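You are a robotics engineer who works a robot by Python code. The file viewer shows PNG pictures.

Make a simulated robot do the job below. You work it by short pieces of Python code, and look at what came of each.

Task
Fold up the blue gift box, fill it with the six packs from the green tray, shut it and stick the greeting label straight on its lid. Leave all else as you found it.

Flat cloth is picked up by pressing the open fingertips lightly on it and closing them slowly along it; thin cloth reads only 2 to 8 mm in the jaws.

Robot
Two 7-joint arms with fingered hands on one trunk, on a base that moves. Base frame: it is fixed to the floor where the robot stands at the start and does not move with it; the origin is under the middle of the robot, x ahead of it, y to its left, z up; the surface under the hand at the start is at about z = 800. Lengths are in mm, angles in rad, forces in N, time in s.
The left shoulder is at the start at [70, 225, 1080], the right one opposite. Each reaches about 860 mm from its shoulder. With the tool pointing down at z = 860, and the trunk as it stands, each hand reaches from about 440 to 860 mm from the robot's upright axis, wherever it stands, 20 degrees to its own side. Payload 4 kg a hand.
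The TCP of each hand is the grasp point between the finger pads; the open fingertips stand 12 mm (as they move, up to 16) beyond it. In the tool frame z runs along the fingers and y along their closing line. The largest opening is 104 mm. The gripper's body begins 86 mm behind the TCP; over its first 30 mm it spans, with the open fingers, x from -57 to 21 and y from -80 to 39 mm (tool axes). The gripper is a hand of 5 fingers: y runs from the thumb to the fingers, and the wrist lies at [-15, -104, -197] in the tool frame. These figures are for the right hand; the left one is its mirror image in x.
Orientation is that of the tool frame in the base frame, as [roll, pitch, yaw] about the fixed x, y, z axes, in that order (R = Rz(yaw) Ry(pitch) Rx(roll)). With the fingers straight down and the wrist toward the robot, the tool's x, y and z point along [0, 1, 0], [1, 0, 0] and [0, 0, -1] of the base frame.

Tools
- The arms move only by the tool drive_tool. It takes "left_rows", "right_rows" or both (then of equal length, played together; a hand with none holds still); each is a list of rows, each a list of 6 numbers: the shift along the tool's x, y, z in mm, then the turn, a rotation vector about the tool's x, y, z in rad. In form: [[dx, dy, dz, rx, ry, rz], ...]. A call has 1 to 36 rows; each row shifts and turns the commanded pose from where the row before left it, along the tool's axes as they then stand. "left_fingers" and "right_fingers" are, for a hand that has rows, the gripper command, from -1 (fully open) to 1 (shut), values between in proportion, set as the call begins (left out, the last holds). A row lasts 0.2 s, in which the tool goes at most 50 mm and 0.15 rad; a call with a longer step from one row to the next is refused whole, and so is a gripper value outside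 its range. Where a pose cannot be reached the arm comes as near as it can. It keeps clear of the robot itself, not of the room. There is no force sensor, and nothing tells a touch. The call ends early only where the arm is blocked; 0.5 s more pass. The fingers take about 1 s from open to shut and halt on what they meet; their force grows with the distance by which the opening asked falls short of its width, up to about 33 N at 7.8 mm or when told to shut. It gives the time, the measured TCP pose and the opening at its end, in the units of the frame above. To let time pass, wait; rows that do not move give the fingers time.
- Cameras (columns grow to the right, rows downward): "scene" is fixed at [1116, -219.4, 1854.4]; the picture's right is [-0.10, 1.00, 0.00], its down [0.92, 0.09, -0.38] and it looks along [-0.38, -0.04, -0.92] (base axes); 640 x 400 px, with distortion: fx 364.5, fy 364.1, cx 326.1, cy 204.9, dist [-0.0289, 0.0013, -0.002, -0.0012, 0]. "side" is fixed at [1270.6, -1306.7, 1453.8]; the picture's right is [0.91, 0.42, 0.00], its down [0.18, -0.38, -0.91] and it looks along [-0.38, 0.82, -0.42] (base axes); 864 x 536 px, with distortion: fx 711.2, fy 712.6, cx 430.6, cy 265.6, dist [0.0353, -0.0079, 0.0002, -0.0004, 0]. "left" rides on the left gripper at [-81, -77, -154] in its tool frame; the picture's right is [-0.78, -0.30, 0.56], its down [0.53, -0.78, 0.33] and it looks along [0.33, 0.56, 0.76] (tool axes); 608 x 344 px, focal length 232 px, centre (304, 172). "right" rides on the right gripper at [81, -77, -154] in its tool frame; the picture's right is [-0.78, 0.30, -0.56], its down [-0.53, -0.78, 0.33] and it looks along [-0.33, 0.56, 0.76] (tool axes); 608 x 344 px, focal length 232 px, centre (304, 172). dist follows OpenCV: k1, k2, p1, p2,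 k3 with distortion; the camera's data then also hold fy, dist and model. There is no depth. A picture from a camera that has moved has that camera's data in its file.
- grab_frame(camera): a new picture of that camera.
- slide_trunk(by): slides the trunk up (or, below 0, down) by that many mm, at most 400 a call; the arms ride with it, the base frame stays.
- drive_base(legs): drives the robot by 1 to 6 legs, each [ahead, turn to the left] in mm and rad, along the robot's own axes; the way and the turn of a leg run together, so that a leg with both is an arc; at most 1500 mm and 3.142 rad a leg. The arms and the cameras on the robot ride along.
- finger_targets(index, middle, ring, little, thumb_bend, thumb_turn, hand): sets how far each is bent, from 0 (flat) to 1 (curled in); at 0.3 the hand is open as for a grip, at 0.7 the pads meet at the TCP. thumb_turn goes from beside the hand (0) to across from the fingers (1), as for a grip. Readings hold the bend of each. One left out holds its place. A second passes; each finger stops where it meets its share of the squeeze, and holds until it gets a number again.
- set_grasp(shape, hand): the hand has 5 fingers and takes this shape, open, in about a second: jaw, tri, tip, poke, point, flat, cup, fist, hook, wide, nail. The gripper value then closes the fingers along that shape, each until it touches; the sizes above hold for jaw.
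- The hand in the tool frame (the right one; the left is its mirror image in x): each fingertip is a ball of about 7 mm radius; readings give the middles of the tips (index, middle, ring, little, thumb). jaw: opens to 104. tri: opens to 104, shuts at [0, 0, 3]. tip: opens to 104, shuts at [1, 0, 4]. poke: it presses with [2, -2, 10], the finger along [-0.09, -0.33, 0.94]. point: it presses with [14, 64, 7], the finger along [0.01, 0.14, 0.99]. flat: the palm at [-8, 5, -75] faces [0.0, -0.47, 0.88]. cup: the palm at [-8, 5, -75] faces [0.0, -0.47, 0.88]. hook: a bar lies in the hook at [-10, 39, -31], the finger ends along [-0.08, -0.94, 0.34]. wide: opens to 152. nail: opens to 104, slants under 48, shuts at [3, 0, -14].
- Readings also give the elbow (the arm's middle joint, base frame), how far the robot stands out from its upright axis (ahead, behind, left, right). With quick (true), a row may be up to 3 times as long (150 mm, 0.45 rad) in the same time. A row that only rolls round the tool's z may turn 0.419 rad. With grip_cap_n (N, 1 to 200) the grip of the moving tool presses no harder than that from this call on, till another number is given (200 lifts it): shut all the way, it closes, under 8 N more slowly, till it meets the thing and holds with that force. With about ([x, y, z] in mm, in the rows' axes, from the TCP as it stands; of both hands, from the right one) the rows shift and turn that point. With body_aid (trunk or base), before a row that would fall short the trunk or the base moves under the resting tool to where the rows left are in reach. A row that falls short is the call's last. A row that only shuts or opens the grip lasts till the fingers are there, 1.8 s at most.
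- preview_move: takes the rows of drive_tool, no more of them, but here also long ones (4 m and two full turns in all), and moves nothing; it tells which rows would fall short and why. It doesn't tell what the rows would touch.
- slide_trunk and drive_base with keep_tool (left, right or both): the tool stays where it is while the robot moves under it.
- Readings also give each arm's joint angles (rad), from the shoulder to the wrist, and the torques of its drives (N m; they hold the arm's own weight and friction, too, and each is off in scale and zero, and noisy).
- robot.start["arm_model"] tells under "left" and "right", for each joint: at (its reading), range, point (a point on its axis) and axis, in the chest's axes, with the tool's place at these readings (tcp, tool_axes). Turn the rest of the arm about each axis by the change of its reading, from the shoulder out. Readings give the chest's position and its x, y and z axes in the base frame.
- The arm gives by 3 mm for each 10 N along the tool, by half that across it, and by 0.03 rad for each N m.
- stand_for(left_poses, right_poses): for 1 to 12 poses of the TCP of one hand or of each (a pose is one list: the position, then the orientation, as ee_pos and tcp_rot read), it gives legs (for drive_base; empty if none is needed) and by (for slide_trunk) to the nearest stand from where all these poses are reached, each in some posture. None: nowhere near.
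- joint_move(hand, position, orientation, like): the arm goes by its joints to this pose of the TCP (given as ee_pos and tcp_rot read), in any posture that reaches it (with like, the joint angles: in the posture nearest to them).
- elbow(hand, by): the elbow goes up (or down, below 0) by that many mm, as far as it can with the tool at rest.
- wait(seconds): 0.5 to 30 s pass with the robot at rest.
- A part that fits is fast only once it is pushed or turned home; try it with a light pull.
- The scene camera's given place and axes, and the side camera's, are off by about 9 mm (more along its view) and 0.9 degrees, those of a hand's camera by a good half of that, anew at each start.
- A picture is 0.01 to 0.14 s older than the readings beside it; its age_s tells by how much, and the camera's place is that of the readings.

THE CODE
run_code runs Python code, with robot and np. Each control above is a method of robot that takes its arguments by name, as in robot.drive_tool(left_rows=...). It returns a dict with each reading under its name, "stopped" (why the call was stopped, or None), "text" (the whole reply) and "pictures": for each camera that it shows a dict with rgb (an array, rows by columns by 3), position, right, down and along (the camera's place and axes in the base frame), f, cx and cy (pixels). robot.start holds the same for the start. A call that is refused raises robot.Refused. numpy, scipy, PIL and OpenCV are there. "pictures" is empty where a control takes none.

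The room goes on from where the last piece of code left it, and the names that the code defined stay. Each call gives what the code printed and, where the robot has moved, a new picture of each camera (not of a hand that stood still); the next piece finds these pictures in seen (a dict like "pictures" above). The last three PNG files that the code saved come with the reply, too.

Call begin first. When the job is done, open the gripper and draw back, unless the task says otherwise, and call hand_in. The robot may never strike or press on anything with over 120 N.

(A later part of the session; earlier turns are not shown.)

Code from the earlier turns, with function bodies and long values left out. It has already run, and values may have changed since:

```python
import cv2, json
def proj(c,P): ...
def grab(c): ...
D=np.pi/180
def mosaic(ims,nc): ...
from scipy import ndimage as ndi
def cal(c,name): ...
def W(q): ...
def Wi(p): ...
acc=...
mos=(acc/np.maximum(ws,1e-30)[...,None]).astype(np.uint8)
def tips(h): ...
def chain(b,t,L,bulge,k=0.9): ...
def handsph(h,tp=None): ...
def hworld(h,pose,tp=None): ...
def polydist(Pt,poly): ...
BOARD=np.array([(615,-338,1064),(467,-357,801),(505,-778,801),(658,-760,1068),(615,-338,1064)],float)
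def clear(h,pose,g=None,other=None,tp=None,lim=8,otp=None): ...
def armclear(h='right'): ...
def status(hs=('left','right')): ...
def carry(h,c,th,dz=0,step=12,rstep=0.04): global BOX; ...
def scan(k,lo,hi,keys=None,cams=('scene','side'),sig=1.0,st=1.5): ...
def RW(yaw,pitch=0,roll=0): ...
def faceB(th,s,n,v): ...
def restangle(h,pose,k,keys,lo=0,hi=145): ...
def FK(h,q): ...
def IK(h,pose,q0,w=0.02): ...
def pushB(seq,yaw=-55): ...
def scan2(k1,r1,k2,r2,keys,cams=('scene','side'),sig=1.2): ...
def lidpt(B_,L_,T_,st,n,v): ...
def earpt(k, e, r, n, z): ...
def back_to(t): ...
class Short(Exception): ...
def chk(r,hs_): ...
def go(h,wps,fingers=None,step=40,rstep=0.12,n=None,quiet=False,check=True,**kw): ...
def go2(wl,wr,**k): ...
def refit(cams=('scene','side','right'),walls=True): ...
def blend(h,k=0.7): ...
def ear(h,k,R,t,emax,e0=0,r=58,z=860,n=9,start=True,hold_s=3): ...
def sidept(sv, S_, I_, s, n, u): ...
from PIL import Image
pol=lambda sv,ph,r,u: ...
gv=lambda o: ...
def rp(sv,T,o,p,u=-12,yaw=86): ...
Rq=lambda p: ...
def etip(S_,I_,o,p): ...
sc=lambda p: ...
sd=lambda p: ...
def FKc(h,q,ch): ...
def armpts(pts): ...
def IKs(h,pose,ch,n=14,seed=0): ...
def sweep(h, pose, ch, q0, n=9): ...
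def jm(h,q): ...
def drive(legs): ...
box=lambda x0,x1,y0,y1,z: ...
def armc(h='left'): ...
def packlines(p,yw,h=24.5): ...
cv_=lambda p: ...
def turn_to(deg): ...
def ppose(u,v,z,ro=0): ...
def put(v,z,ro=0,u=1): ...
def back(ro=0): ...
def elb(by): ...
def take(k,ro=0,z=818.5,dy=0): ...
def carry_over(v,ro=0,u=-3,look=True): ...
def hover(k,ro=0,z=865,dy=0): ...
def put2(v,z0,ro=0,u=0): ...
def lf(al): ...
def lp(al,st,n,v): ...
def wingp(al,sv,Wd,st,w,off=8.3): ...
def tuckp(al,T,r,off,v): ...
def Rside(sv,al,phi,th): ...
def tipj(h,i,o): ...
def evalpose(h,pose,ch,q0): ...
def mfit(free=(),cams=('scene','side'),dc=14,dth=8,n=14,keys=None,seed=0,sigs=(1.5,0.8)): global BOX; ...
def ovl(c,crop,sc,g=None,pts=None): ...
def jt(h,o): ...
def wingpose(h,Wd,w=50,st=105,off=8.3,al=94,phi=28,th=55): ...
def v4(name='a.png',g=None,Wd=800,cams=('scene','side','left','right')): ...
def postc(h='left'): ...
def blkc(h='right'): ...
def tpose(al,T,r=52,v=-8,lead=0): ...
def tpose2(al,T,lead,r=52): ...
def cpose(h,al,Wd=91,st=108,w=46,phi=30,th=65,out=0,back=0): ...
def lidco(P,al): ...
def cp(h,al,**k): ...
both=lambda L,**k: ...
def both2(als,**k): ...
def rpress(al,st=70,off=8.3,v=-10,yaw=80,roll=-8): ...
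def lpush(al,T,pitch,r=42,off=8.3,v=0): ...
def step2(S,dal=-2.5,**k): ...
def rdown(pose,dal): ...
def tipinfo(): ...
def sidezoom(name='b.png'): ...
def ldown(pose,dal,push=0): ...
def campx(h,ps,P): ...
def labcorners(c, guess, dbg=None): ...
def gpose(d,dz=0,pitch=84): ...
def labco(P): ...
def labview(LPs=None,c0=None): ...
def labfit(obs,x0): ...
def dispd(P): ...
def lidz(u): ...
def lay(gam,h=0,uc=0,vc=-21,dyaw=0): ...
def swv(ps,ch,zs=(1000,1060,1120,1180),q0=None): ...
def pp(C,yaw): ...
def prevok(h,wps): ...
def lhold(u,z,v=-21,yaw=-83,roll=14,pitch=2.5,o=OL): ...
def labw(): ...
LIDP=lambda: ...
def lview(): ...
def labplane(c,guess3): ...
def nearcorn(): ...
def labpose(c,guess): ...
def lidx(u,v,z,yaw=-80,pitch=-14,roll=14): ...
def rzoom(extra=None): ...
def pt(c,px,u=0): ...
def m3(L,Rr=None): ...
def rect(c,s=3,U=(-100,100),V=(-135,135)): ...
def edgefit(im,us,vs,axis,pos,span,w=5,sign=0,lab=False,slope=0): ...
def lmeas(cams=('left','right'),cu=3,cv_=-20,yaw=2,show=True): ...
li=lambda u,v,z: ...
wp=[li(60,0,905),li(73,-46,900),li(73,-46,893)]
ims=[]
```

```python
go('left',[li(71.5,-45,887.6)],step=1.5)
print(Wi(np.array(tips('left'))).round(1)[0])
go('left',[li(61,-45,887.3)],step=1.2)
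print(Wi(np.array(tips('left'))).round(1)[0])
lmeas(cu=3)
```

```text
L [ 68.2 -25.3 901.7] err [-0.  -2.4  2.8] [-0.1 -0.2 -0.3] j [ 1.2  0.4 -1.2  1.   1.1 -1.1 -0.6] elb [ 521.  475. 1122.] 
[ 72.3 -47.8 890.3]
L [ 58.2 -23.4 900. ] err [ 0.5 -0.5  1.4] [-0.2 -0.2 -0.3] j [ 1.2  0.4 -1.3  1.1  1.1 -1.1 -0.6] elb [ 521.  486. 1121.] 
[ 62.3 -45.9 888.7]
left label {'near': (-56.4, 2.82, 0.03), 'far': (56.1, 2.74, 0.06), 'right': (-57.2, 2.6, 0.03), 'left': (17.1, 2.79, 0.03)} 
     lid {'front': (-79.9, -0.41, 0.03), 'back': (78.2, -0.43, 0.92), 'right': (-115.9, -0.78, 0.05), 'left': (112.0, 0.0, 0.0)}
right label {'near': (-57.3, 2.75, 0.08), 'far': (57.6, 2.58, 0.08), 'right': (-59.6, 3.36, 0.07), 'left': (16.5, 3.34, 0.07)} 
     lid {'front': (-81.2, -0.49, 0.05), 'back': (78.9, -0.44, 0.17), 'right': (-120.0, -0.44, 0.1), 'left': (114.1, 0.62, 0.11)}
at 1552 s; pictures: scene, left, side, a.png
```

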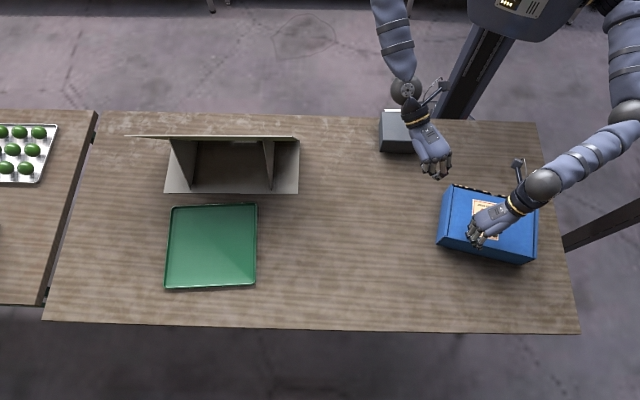

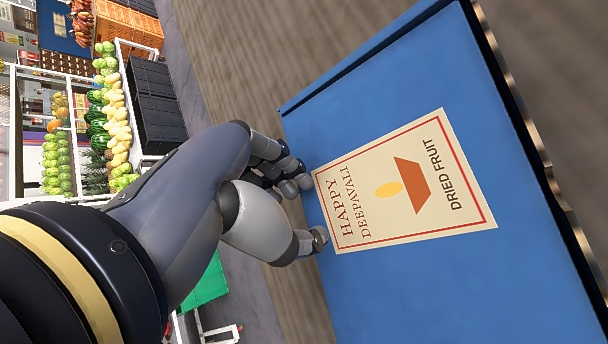

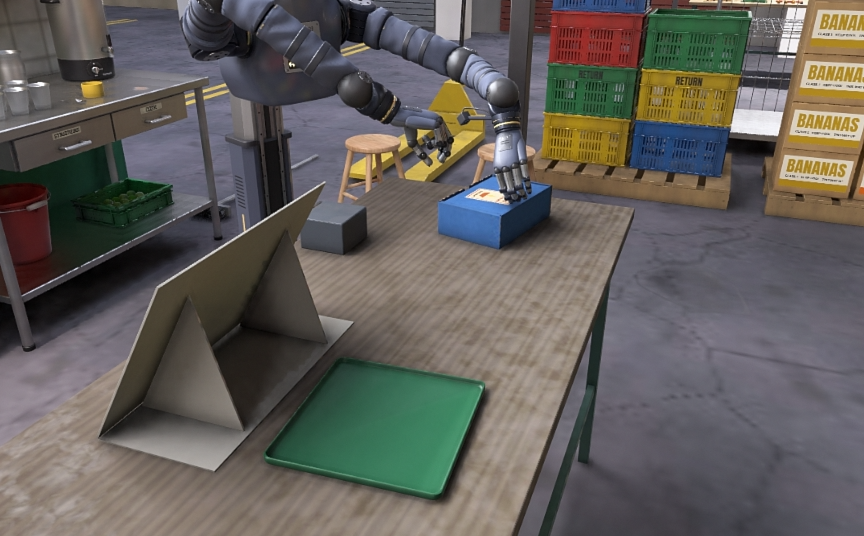

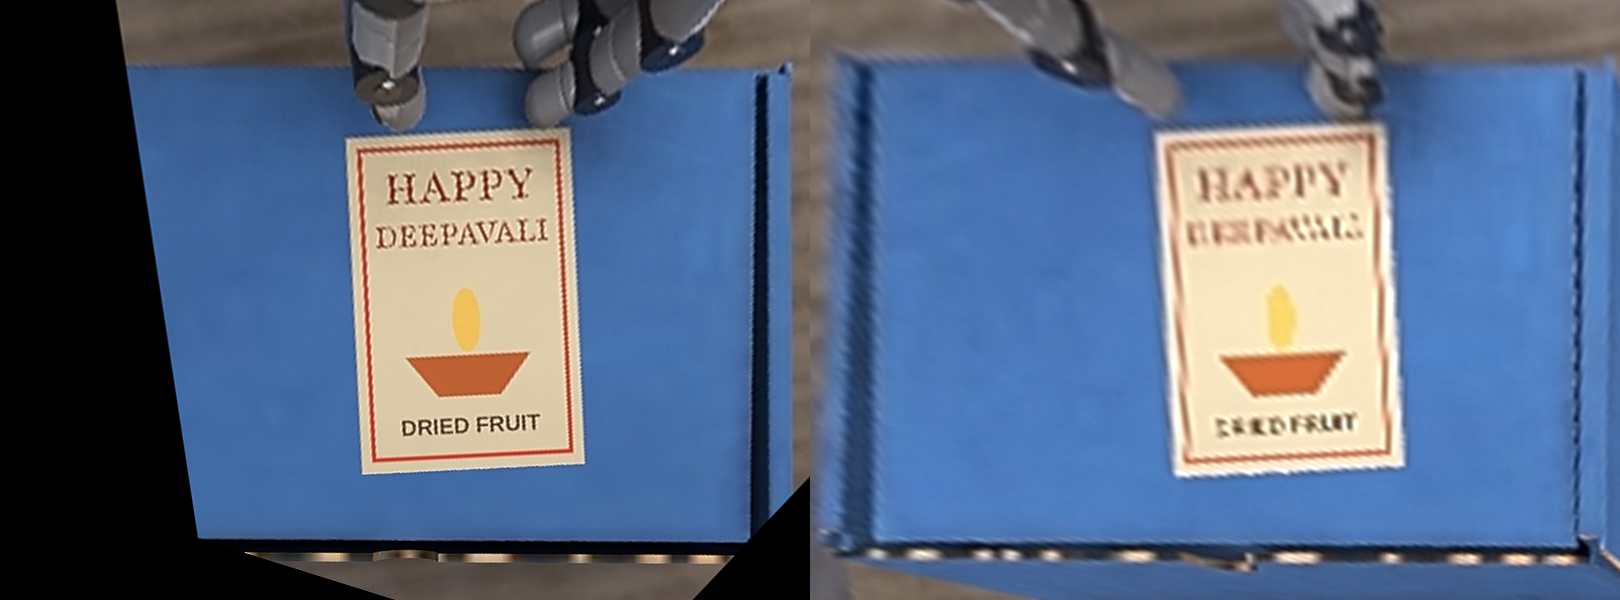

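```python
wp=[li(64,-45,894),li(64,-45,903),li(48,30,903),li(48,30,893),li(48,29,887.0),li(48,18,887.0)]
assert prevok('left',wp)
go('left',wp[:1],step=3);go('left',wp[1:4],step=12);go('left',wp[4:5],step=1.5)
print(Wi(np.array(tips('left'))).round(1)[0])
go('left',[li(48,19.5,887.0)],step=1.2)
print(Wi(np.array(tips('left'))).round(1)[0])
lmeas(cu=0)
```

```text
every row is in reach
left fingertips at the last pose, as now bent (base frame): [[772.0, 240.0, 888.0], [788.0, 242.0, 893.0], [804.0, 241.0, 901.0], [814.0, 237.0, 916.0], [769.0, 287.0, 902.0]]
L [ 60.4 -23.4 905.5] err [-0.3 -0.5  0.2] [ 0.1  0.  -0.2] j [ 1.2  0.4 -1.3  1.1  1.2 -1.1 -0.6] elb [ 526.  483. 1129.] 
L [ 46.9  51.3 904.4] err [ 2.2 -0.8  0.1] [ 0.1  0.  -0.2] j [ 1.2  0.6 -1.2  1.3  1.2 -1.1 -0.6] elb [ 512.  552. 1123.] 
L [ 44.5  48.  899.7] err [-0.2 -3.1  1.4] [-0.3 -0.2 -0.3] j [ 1.2  0.6 -1.2  1.3  1.2 -1.1 -0.6] elb [ 514.  546. 1119.] 
[ 47.8  26.5 888.5]
L [ 45.7  41.3 900.6] err [ 1.  -0.3  2.3] [-0.2 -0.2 -0.4] j [ 1.2  0.6 -1.2  1.2  1.2 -1.1 -0.6] elb [ 513.  545. 1122.] 
[ 48.6  19.1 889.3]
left label {'near': (-59.0, 2.06, 0.05), 'far': (53.1, 2.07, 0.06), 'right': (-57.3, 1.59, 0.05), 'left': (17.0, 1.83, 0.05)} 
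     lid {'front': (-81.6, -0.21, 0.02), 'back': (77.8, -1.66, 0.28), 'right': (-117.2, 4.1, 0.73), 'left': (114.9, -0.12, 0.03)}
right label {'near': (-59.9, 2.29, 0.08), 'far': (55.1, 1.86, 0.08), 'right': (-59.2, 2.55, 0.09), 'left': (17.2, 2.44, 0.06)} 
     lid {'front': (-82.9, -0.22, 0.06), 'back': (77.6, -0.09, 0.07), 'right': (-118.1, -0.22, 0.09), 'left': (116.6, 0.08, 0.12)}
at 1559 s; pictures: scene, left, side, a.png
```

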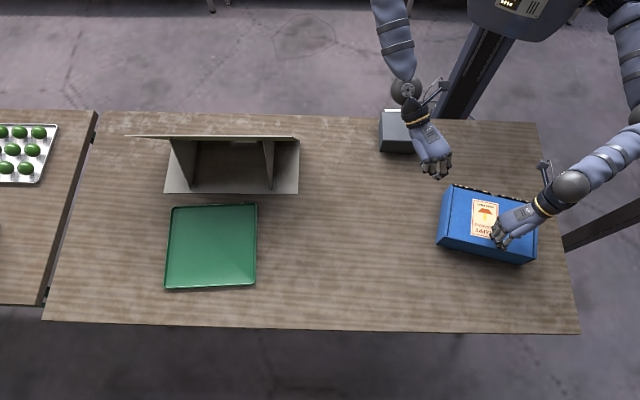

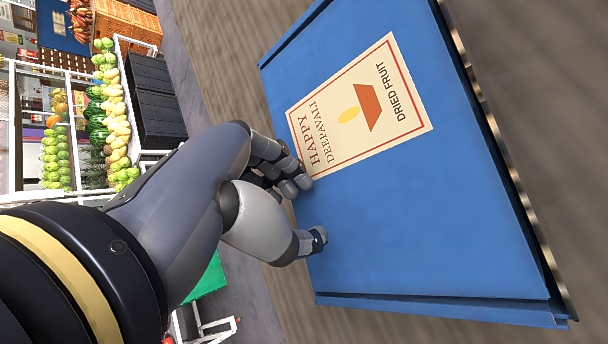

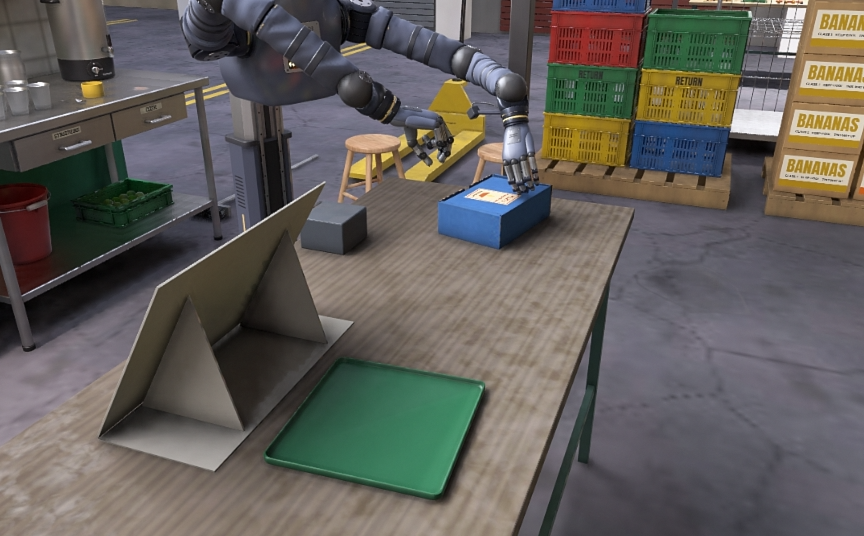

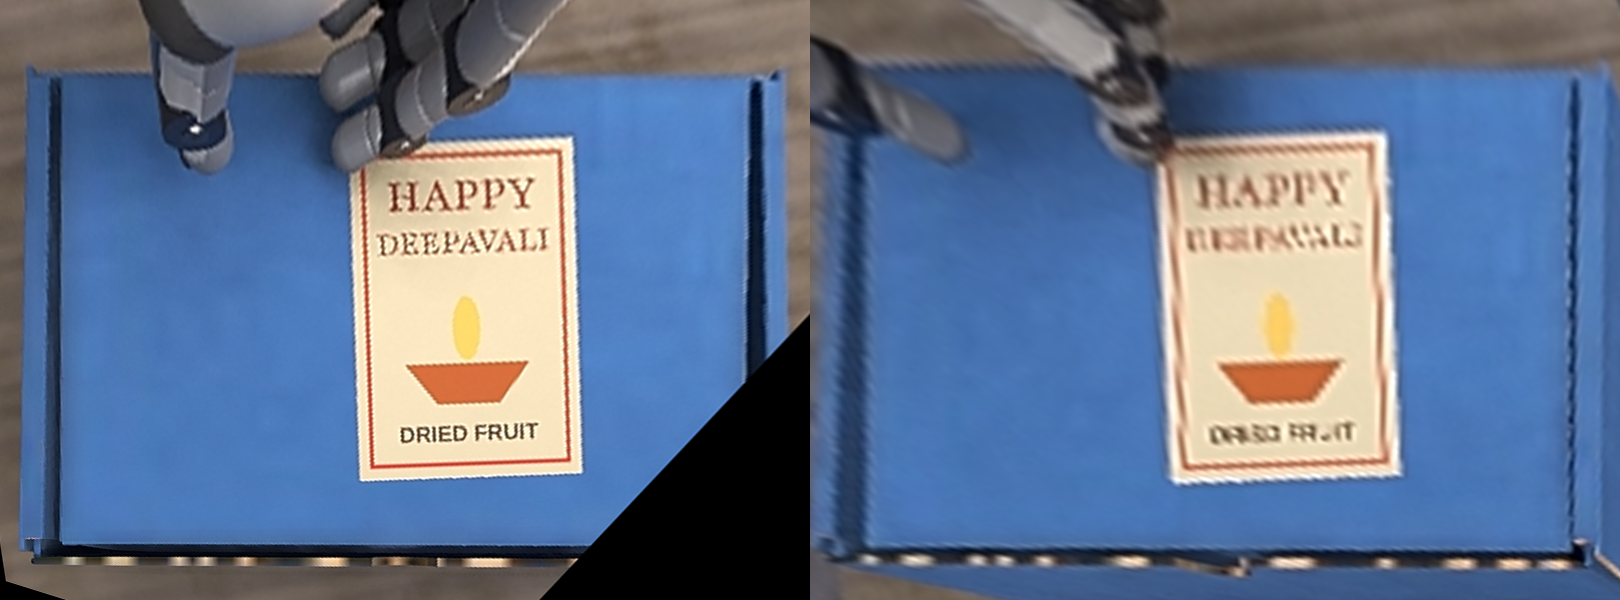

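```python
go('left',[li(47.5,16.5,886.8)],step=1.0)
print(Wi(np.array(tips('left'))).round(1)[0])
lmeas(cu=-2,cv_=-21,yaw=1.5)
```

```text
L [ 44.5  37.4 900.3] err [ 0.3 -1.2  2.2] [-0.3 -0.2 -0.3] j [ 1.2  0.6 -1.2  1.2  1.2 -1.1 -0.6] elb [ 511.  540. 1120.] 
[ 47.4  15.1 889. ]
left label {'near': (-59.8, 0.64, 0.04), 'far': (52.6, 0.8, 0.05), 'right': (-59.8, 0.19, 0.04), 'left': (14.8, 0.44, 0.04)} 
     lid {'front': (-81.2, -0.25, 0.03), 'back': (78.1, -1.93, 0.35), 'right': (-117.2, 4.11, 0.75), 'left': (115.7, -0.14, 0.04)}
right label {'near': (-61.1, 0.75, 0.08), 'far': (53.5, 0.49, 0.06), 'right': (-62.1, 1.12, 0.09), 'left': (14.4, 1.15, 0.07)} 
     lid {'front': (-83.0, -0.23, 0.08), 'back': (77.7, -0.39, 0.11), 'right': (-118.2, -0.19, 0.08), 'left': (116.5, 0.33, 0.11)}
at 1560 s; pictures: scene, left, side, a.png
```

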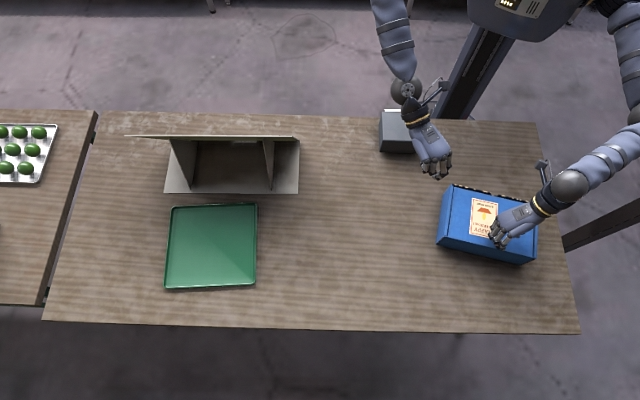

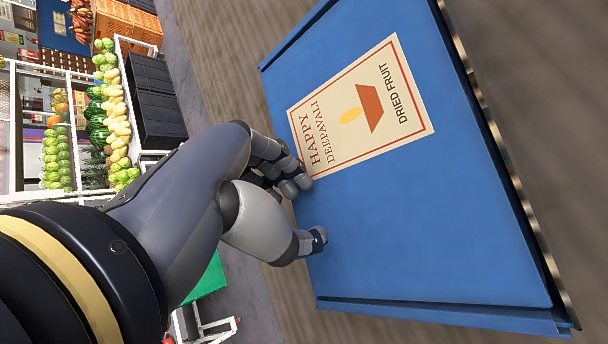

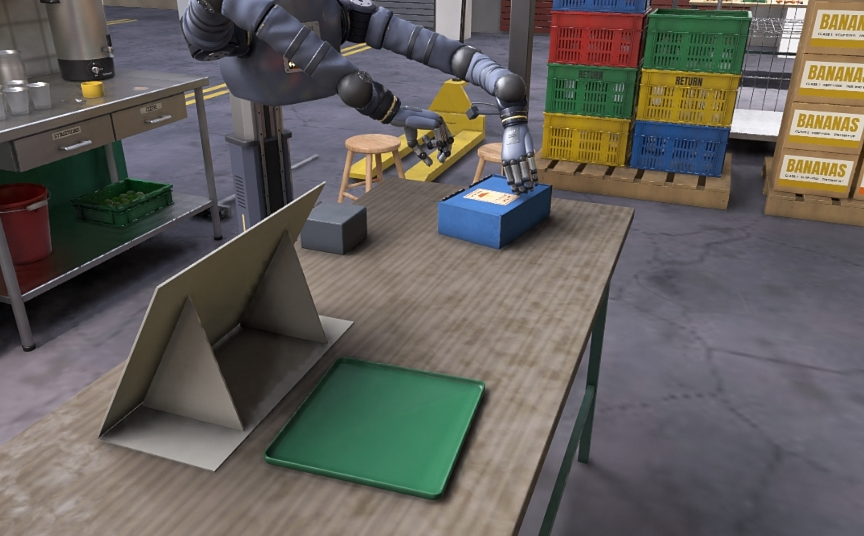

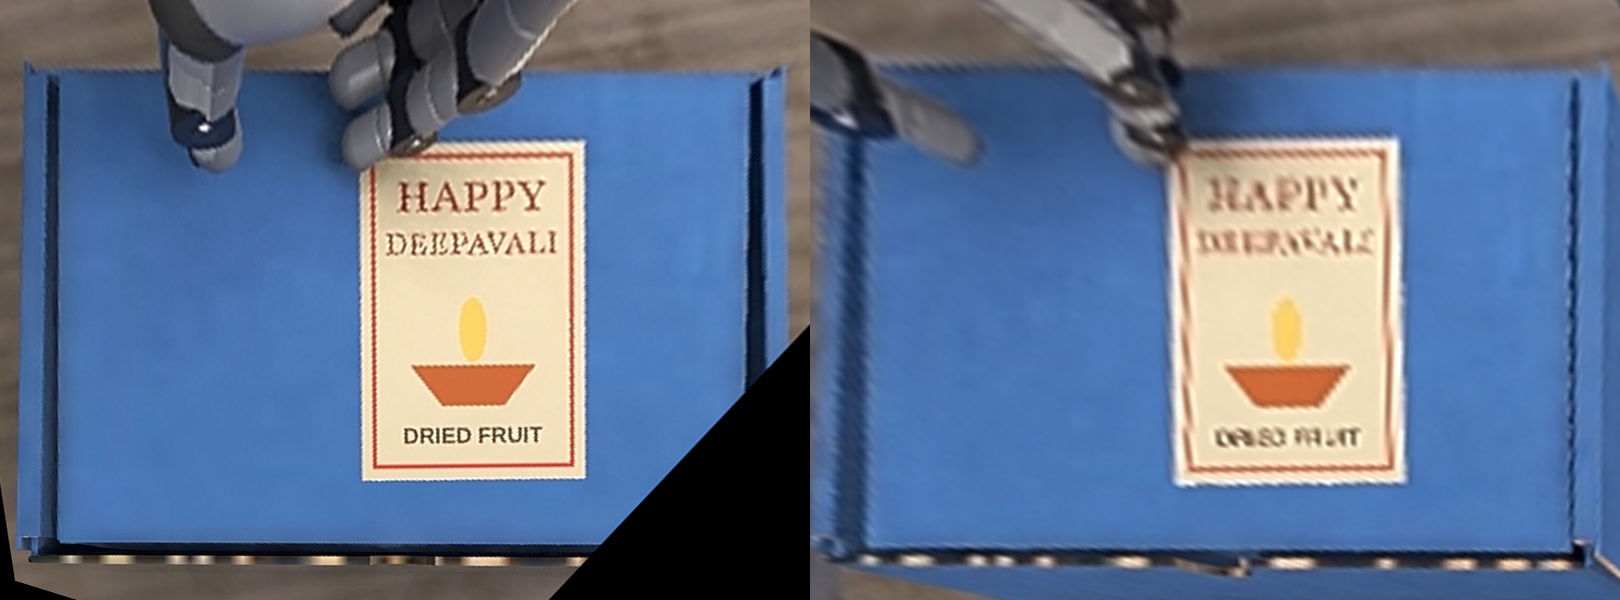

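```python
wp=[li(47.5,20,893),li(47.5,22,903),lidx(-46,-71,903),lidx(-46,-71,891),lidx(-46,-70,885.1),lidx(-46,-58,885.1)]
assert prevok('left',wp)
go('left',wp[:1],step=2);go('left',wp[1:4],step=12);go('left',wp[4:5],step=1.5)
print(Wi(np.array(tips('left'))).round(1)[0])
def quick(n='left',cu=-2,cv_=-21):
    c=cal(grab(n),n);im,us,vs=rect(c)
    a=edgefit(im,us,vs,'v',cv_+38,(cu-50,cu+48),6,-1,True);b=edgefit(im,us,vs,'u',cu-57,(cv_-10,cv_+33),6,1,True);f=edgefit(im,us,vs,'u',-80,(-100,60),6,1)
    return a,b,f
print(quick())
for v in (-65,-63.5,-62,-60.8,-59.6):
    go('left',[lidx(-46,v,885.1)],step=1.2,quiet=True)
    q=quick();t=Wi(np.array(tips('left')))[0];print(v,t.round(1),q)
    if q[1][1]-q[2][1]<0.35 or t[1]>-62.2: break
```

```text
every row is in reach
left fingertips at the last pose, as now bent (base frame): [[668.0, 179.0, 885.0], [684.0, 178.0, 889.0], [700.0, 175.0, 897.0], [711.0, 170.0, 911.0], [672.0, 226.0, 900.0]]
L [ 44.7  39.4 905.2] err [ 0.5 -2.7  0.9] [-0.1  0.  -0.4] j [ 1.2  0.6 -1.2  1.3  1.2 -1.1 -0.6] elb [ 514.  543. 1121.] 
L [-45.6 -49.6 900.8] err [-0.6 -1.1 -1.2] [-0.   0.1 -0.1] j [ 1.1  0.5 -1.3  1.5  1.1 -1.2 -0.4] elb [ 513.  526. 1109.] 
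L [-45.4 -48.2 897.8] err [-0.4 -0.7  1.7] [-0.1 -0.1 -0.1] j [ 1.1  0.5 -1.3  1.5  1.1 -1.1 -0.4] elb [ 510.  528. 1107.] 
[-46.2 -69.3 886.6]
((12.7, 0.15, 0.04), (-62.5, 0.12, 0.08), (-84.3, -0.37, 0.06))
-65 [-45.6 -65.1 885.6] ((13.3, 0.13, 0.05), (-60.0, 0.15, 0.06), (-82.1, -0.29, 0.05))
-63.5 [-45.9 -64.3 886. ] ((12.0, 0.15, 0.04), (-60.7, 0.22, 0.09), (-82.6, -0.35, 0.07))
-62 [-46.9 -64.6 887. ] ((13.6, -0.16, 0.04), (-61.5, -0.09, 0.06), (-83.5, -0.3, 0.06))
at 1568 s; pictures: scene, left, side
```

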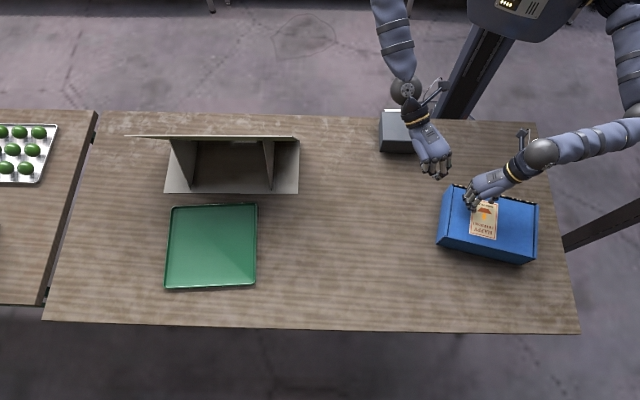

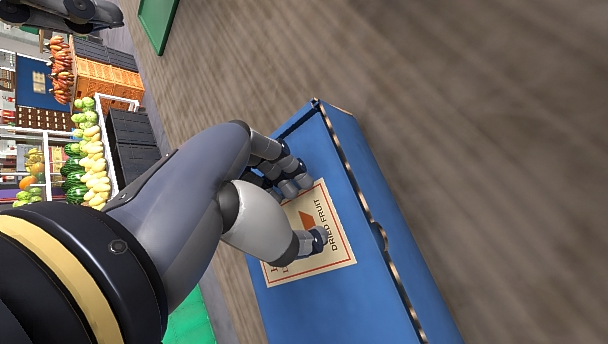

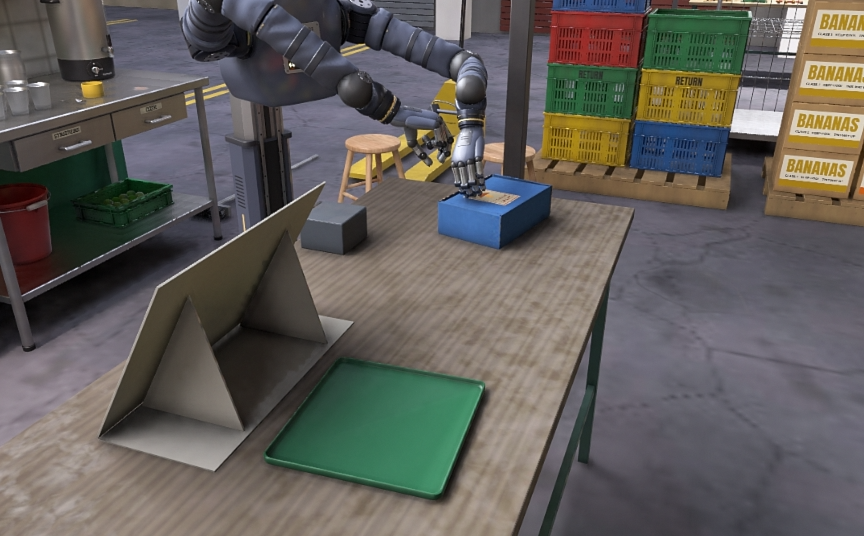

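```python
wp=[lidx(-46,-66,893),lidx(-46,-66,905),li(30,40,915)]
assert prevok('left',wp)
go('left',wp[:1],step=2);go('left',wp[1:],step=15)
lmeas(cu=-3,cv_=-22,yaw=0)
import os,glob
print(os.getcwd(),sorted(glob.glob('*')))
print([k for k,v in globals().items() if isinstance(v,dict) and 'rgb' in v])
```

```text
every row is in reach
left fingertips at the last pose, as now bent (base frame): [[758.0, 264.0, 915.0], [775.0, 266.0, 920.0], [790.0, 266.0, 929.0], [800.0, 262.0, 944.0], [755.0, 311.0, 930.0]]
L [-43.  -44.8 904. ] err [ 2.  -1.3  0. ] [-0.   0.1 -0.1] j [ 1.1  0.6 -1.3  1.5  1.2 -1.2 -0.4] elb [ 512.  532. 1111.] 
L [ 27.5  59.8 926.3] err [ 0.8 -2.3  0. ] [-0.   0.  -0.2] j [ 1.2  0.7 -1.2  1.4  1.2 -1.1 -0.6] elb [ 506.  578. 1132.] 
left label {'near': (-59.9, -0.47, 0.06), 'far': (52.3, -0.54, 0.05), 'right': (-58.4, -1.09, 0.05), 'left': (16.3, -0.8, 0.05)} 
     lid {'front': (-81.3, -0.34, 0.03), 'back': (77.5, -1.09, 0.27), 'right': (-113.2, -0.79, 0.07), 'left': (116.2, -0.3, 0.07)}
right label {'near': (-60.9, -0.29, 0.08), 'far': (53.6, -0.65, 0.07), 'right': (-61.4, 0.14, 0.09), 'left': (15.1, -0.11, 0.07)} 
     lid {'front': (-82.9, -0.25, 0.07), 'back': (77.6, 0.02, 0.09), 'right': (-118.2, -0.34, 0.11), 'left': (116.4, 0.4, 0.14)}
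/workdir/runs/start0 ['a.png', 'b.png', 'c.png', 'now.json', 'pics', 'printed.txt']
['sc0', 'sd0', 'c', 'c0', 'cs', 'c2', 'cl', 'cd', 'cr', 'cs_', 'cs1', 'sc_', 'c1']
at 1572 s; pictures: scene, left, side, a.png
```

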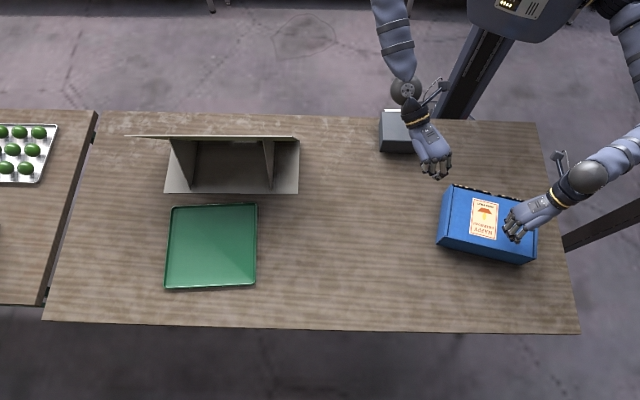

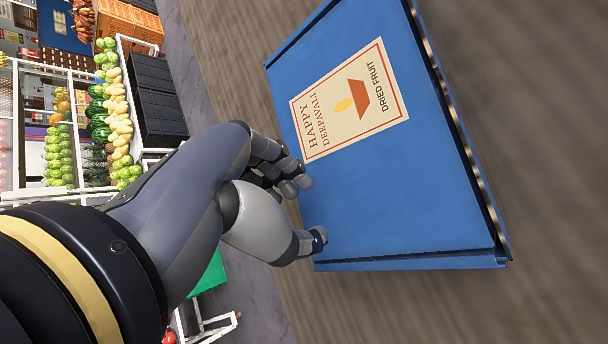

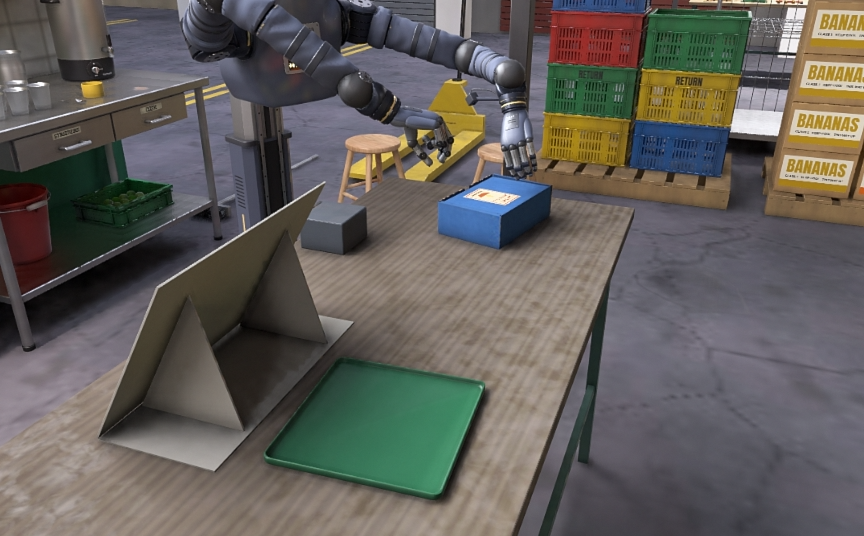

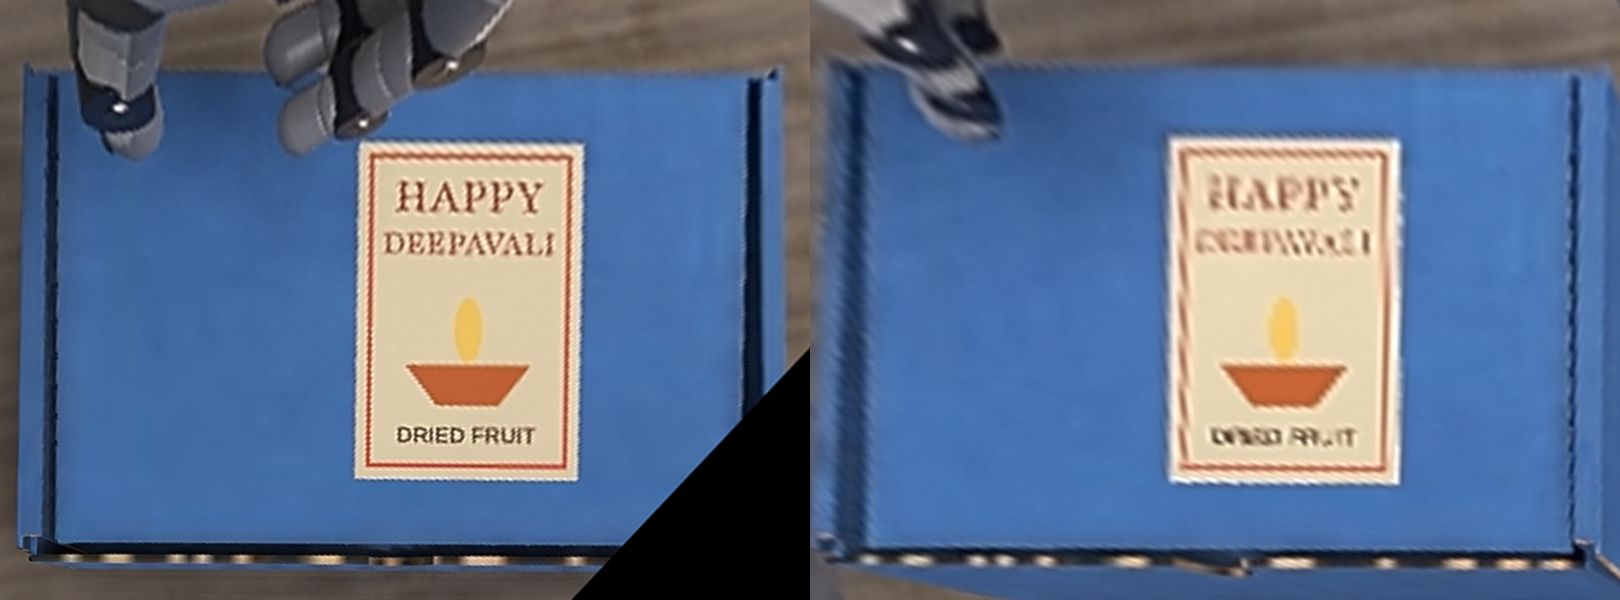

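```python
ims=[]
for k in ['c0','c2','c1','cs1','cd','cs']:
    v=globals()[k];print(k,v['rgb'].shape,np.round(v['position']))
    ims.append(cv2.resize(v['rgb'],(608,344)))
Image.fromarray(mosaic(ims,2)).save('a.png')
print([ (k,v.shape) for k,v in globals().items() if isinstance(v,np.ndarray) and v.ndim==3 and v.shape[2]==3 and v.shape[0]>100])
print(list(robot.start['pictures'].keys()))
```

```text
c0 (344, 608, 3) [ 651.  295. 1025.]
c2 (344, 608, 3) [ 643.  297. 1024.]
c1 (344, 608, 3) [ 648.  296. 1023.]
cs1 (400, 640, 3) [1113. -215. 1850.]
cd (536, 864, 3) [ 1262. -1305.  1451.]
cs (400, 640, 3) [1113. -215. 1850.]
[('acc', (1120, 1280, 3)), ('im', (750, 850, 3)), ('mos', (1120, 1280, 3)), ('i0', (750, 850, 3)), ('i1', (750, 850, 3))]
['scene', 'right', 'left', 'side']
at 1572 s; pictures: a.png
```

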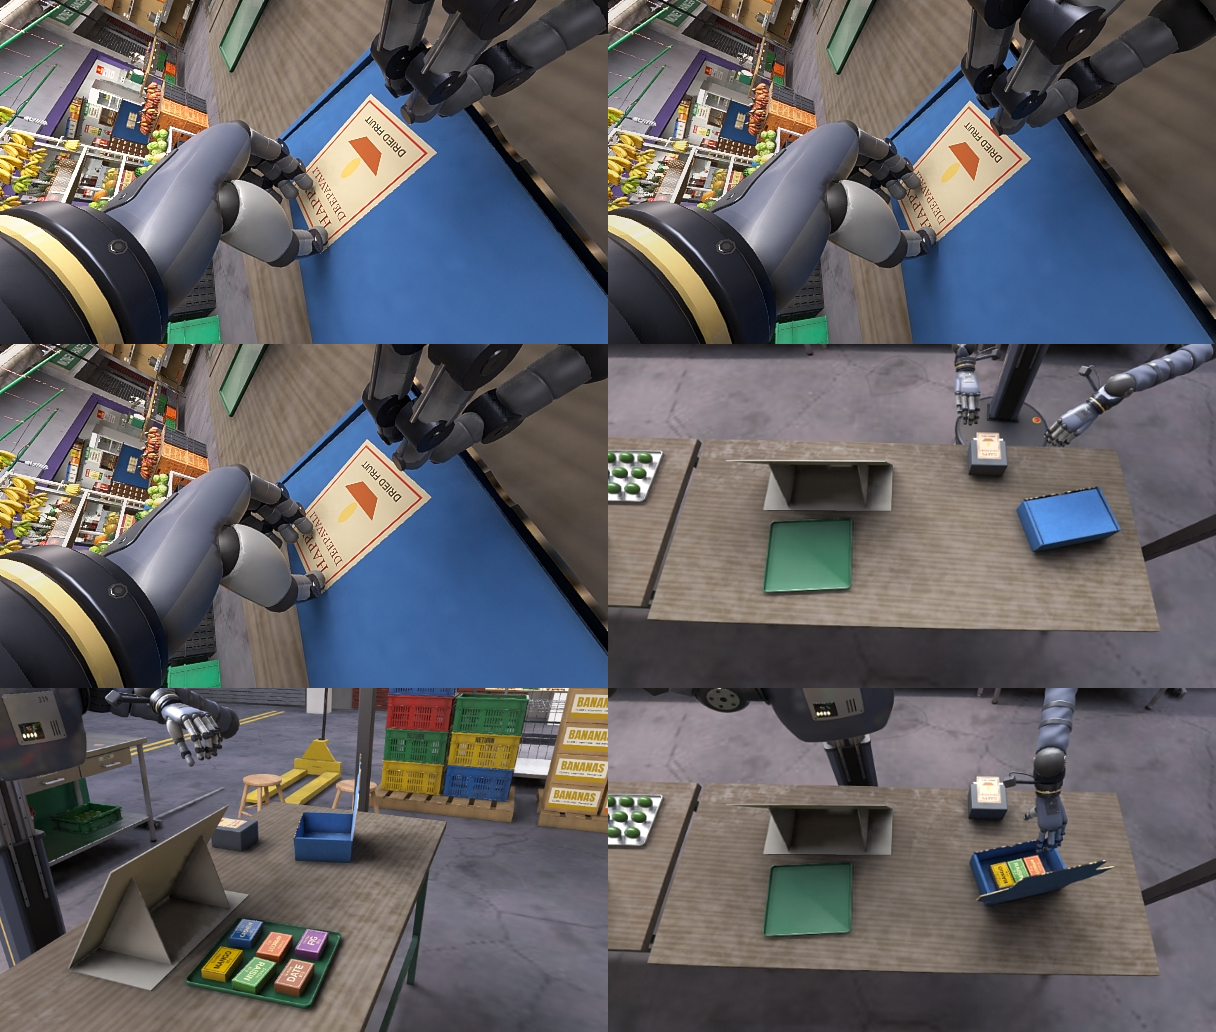

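```python
Image.fromarray(np.clip(mos,0,255).astype(np.uint8)).save('a.png')
print(mos.dtype,mos.max(),acc.max())
```

```text
uint8 255 8.721396835593038e-07
at 1572 s; pictures: a.png
```

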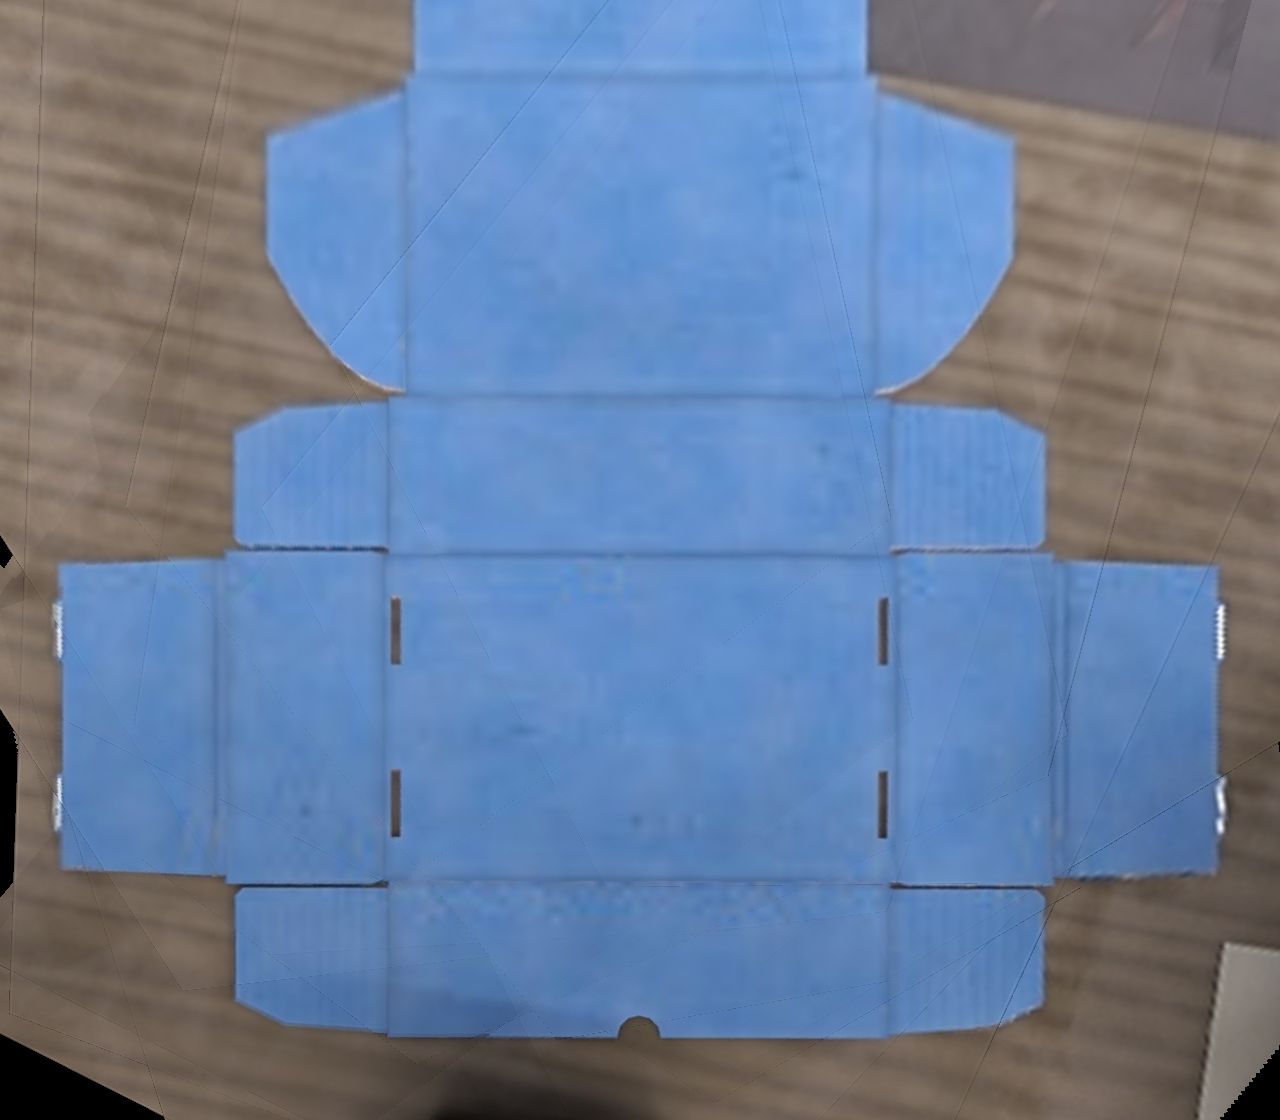

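```python
P0=robot.start['pictures']
Image.fromarray(np.vstack([cv2.resize(P0[k]['rgb'],None,fx=2,fy=2,interpolation=cv2.INTER_CUBIC) for k in ('right','left')])).save('a.png')
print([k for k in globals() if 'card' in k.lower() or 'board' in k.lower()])
```

```text
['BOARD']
at 1572 s; pictures: a.png
```

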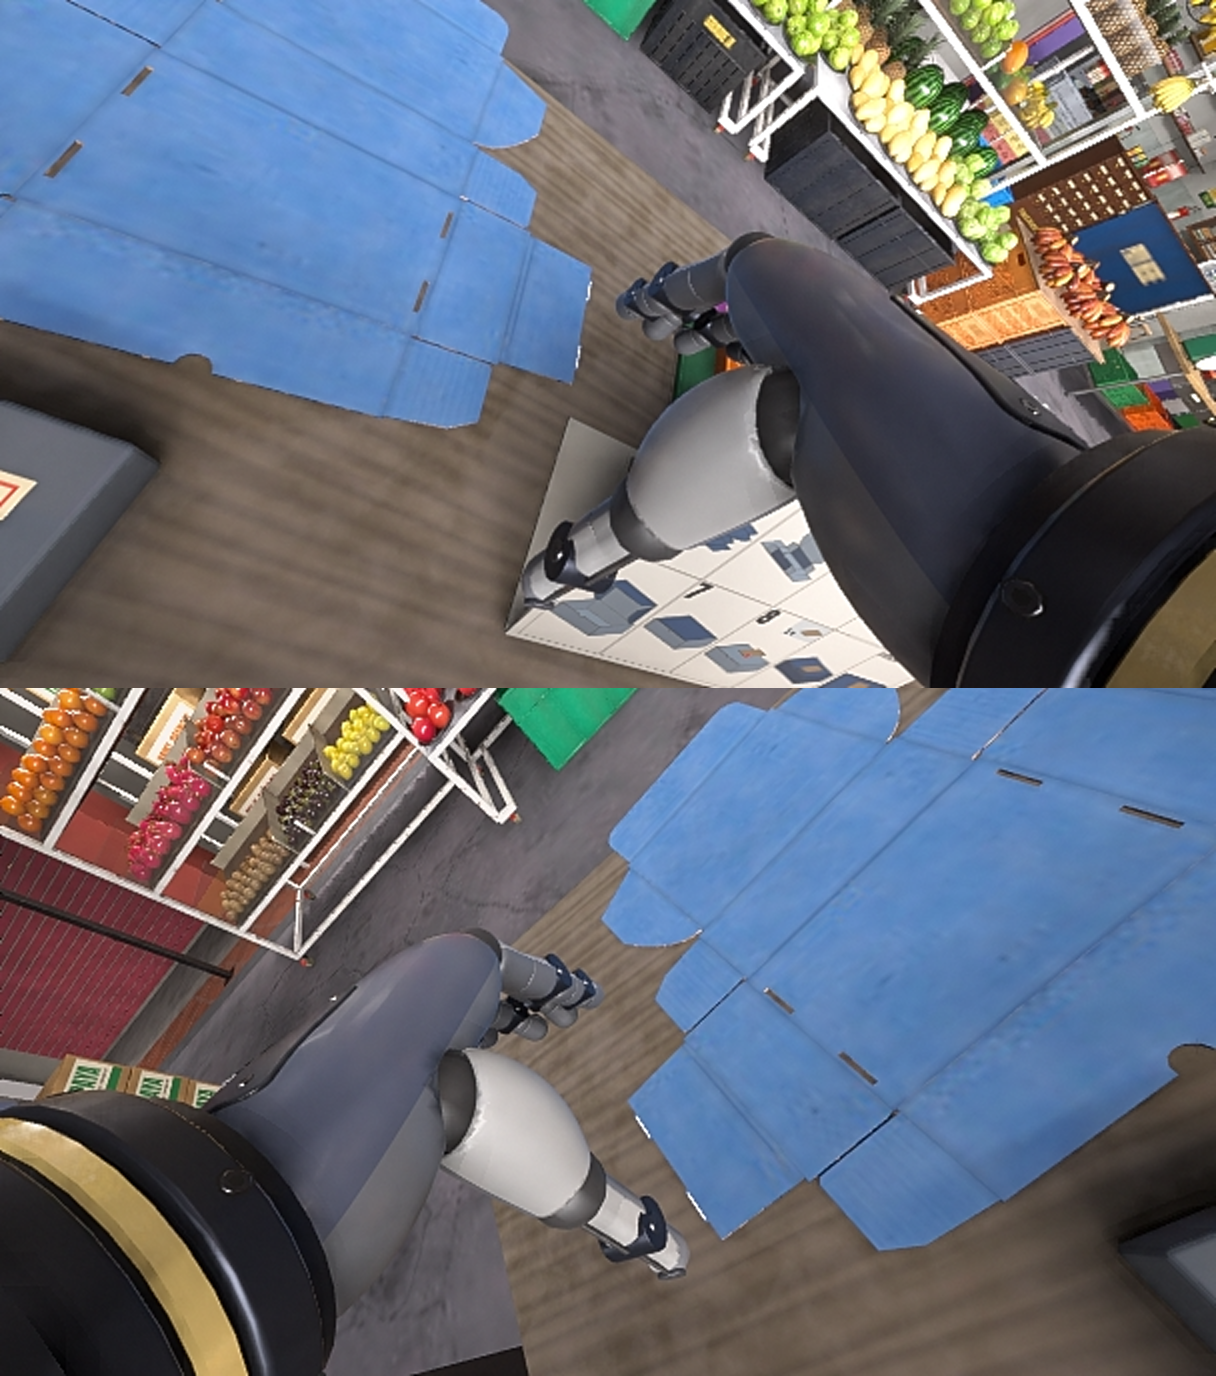

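```python
fs=sorted(glob.glob('pics/*'));print(len(fs),fs[:40])
```

```text
3418 ['pics/000_left.json', 'pics/000_left.png', 'pics/000_right.json', 'pics/000_right.png', 'pics/000_scene.json', 'pics/000_scene.png', 'pics/000_side.json', 'pics/000_side.png', 'pics/001_left.json', 'pics/001_left.png', 'pics/001_right.json', 'pics/001_right.png', 'pics/001_scene.json', 'pics/001_scene.png', 'pics/001_side.json', 'pics/001_side.png', 'pics/003_left.json', 'pics/003_left.png', 'pics/003_right.json', 'pics/003_right.png', 'pics/003_scene.json', 'pics/003_scene.png', 'pics/003_side.json', 'pics/003_side.png', 'pics/006_left.json', 'pics/006_left.png', 'pics/006_right.json', 'pics/006_right.png', 'pics/006_scene.json', 'pics/006_scene.png', 'pics/006_side.json', 'pics/006_side.png', 'pics/009_right.json', 'pics/009_right.png', 'pics/010_left.json', 'pics/010_left.png', 'pics/010_right.json', 'pics/010_right.png', 'pics/010_scene.json', 'pics/010_scene.png']
at 1572 s; pictures: none, as the robot has not moved
```

```python
import json
res=[]
for f in glob.glob('pics/*_right.png')+glob.glob('pics/*_left.png'):
    a=cv2.imread(f);w=((a.min(2)>175)&(a.max(2).astype(int)-a.min(2)<40)).mean();res.append((w,f))
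res.sort(reverse=True);print([(round(w,2),f[5:]) for w,f in res[:16]])
Image.fromarray(mosaic([np.array(Image.open(f).convert('RGB')) for w,f in res[:12]],3)).save('a.png')
print(open(res[0][1][:-3]+'json').read()[:600]); print(BOARD)
```

```text
[(np.float64(0.44), '1189_right.png'), (np.float64(0.25), '009_right.png'), (np.float64(0.24), '010_right.png'), (np.float64(0.19), '1740_right.png'), (np.float64(0.18), '1194_left.png'), (np.float64(0.18), '1741_right.png'), (np.float64(0.18), '006_right.png'), (np.float64(0.17), '1338_right.png'), (np.float64(0.16), '1265_right.png'), (np.float64(0.15), '1199_right.png'), (np.float64(0.15), '1291_right.png'), (np.float64(0.15), '1344_right.png'), (np.float64(0.15), '1330_right.png'), (np.float64(0.15), '1194_right.png'), (np.float64(0.15), '1368_right.png'), (np.float64(0.15), '1324_right.png')]
{"position": [478.8, -86.5, 1646.6], "right": [-0.5727, -0.6795, -0.4587], "down": [0.6721, -0.7095, 0.212], "along": [-0.4694, -0.1869, 0.863], "f": 232.1, "cx": 304.0, "cy": 172.0, "age_s": 0.021}
[[ 615. -338. 1064.]
 [ 467. -357.  801.]
 [ 505. -778.  801.]
 [ 658. -760. 1068.]
 [ 615. -338. 1064.]]
at 1572 s; pictures: a.png
```

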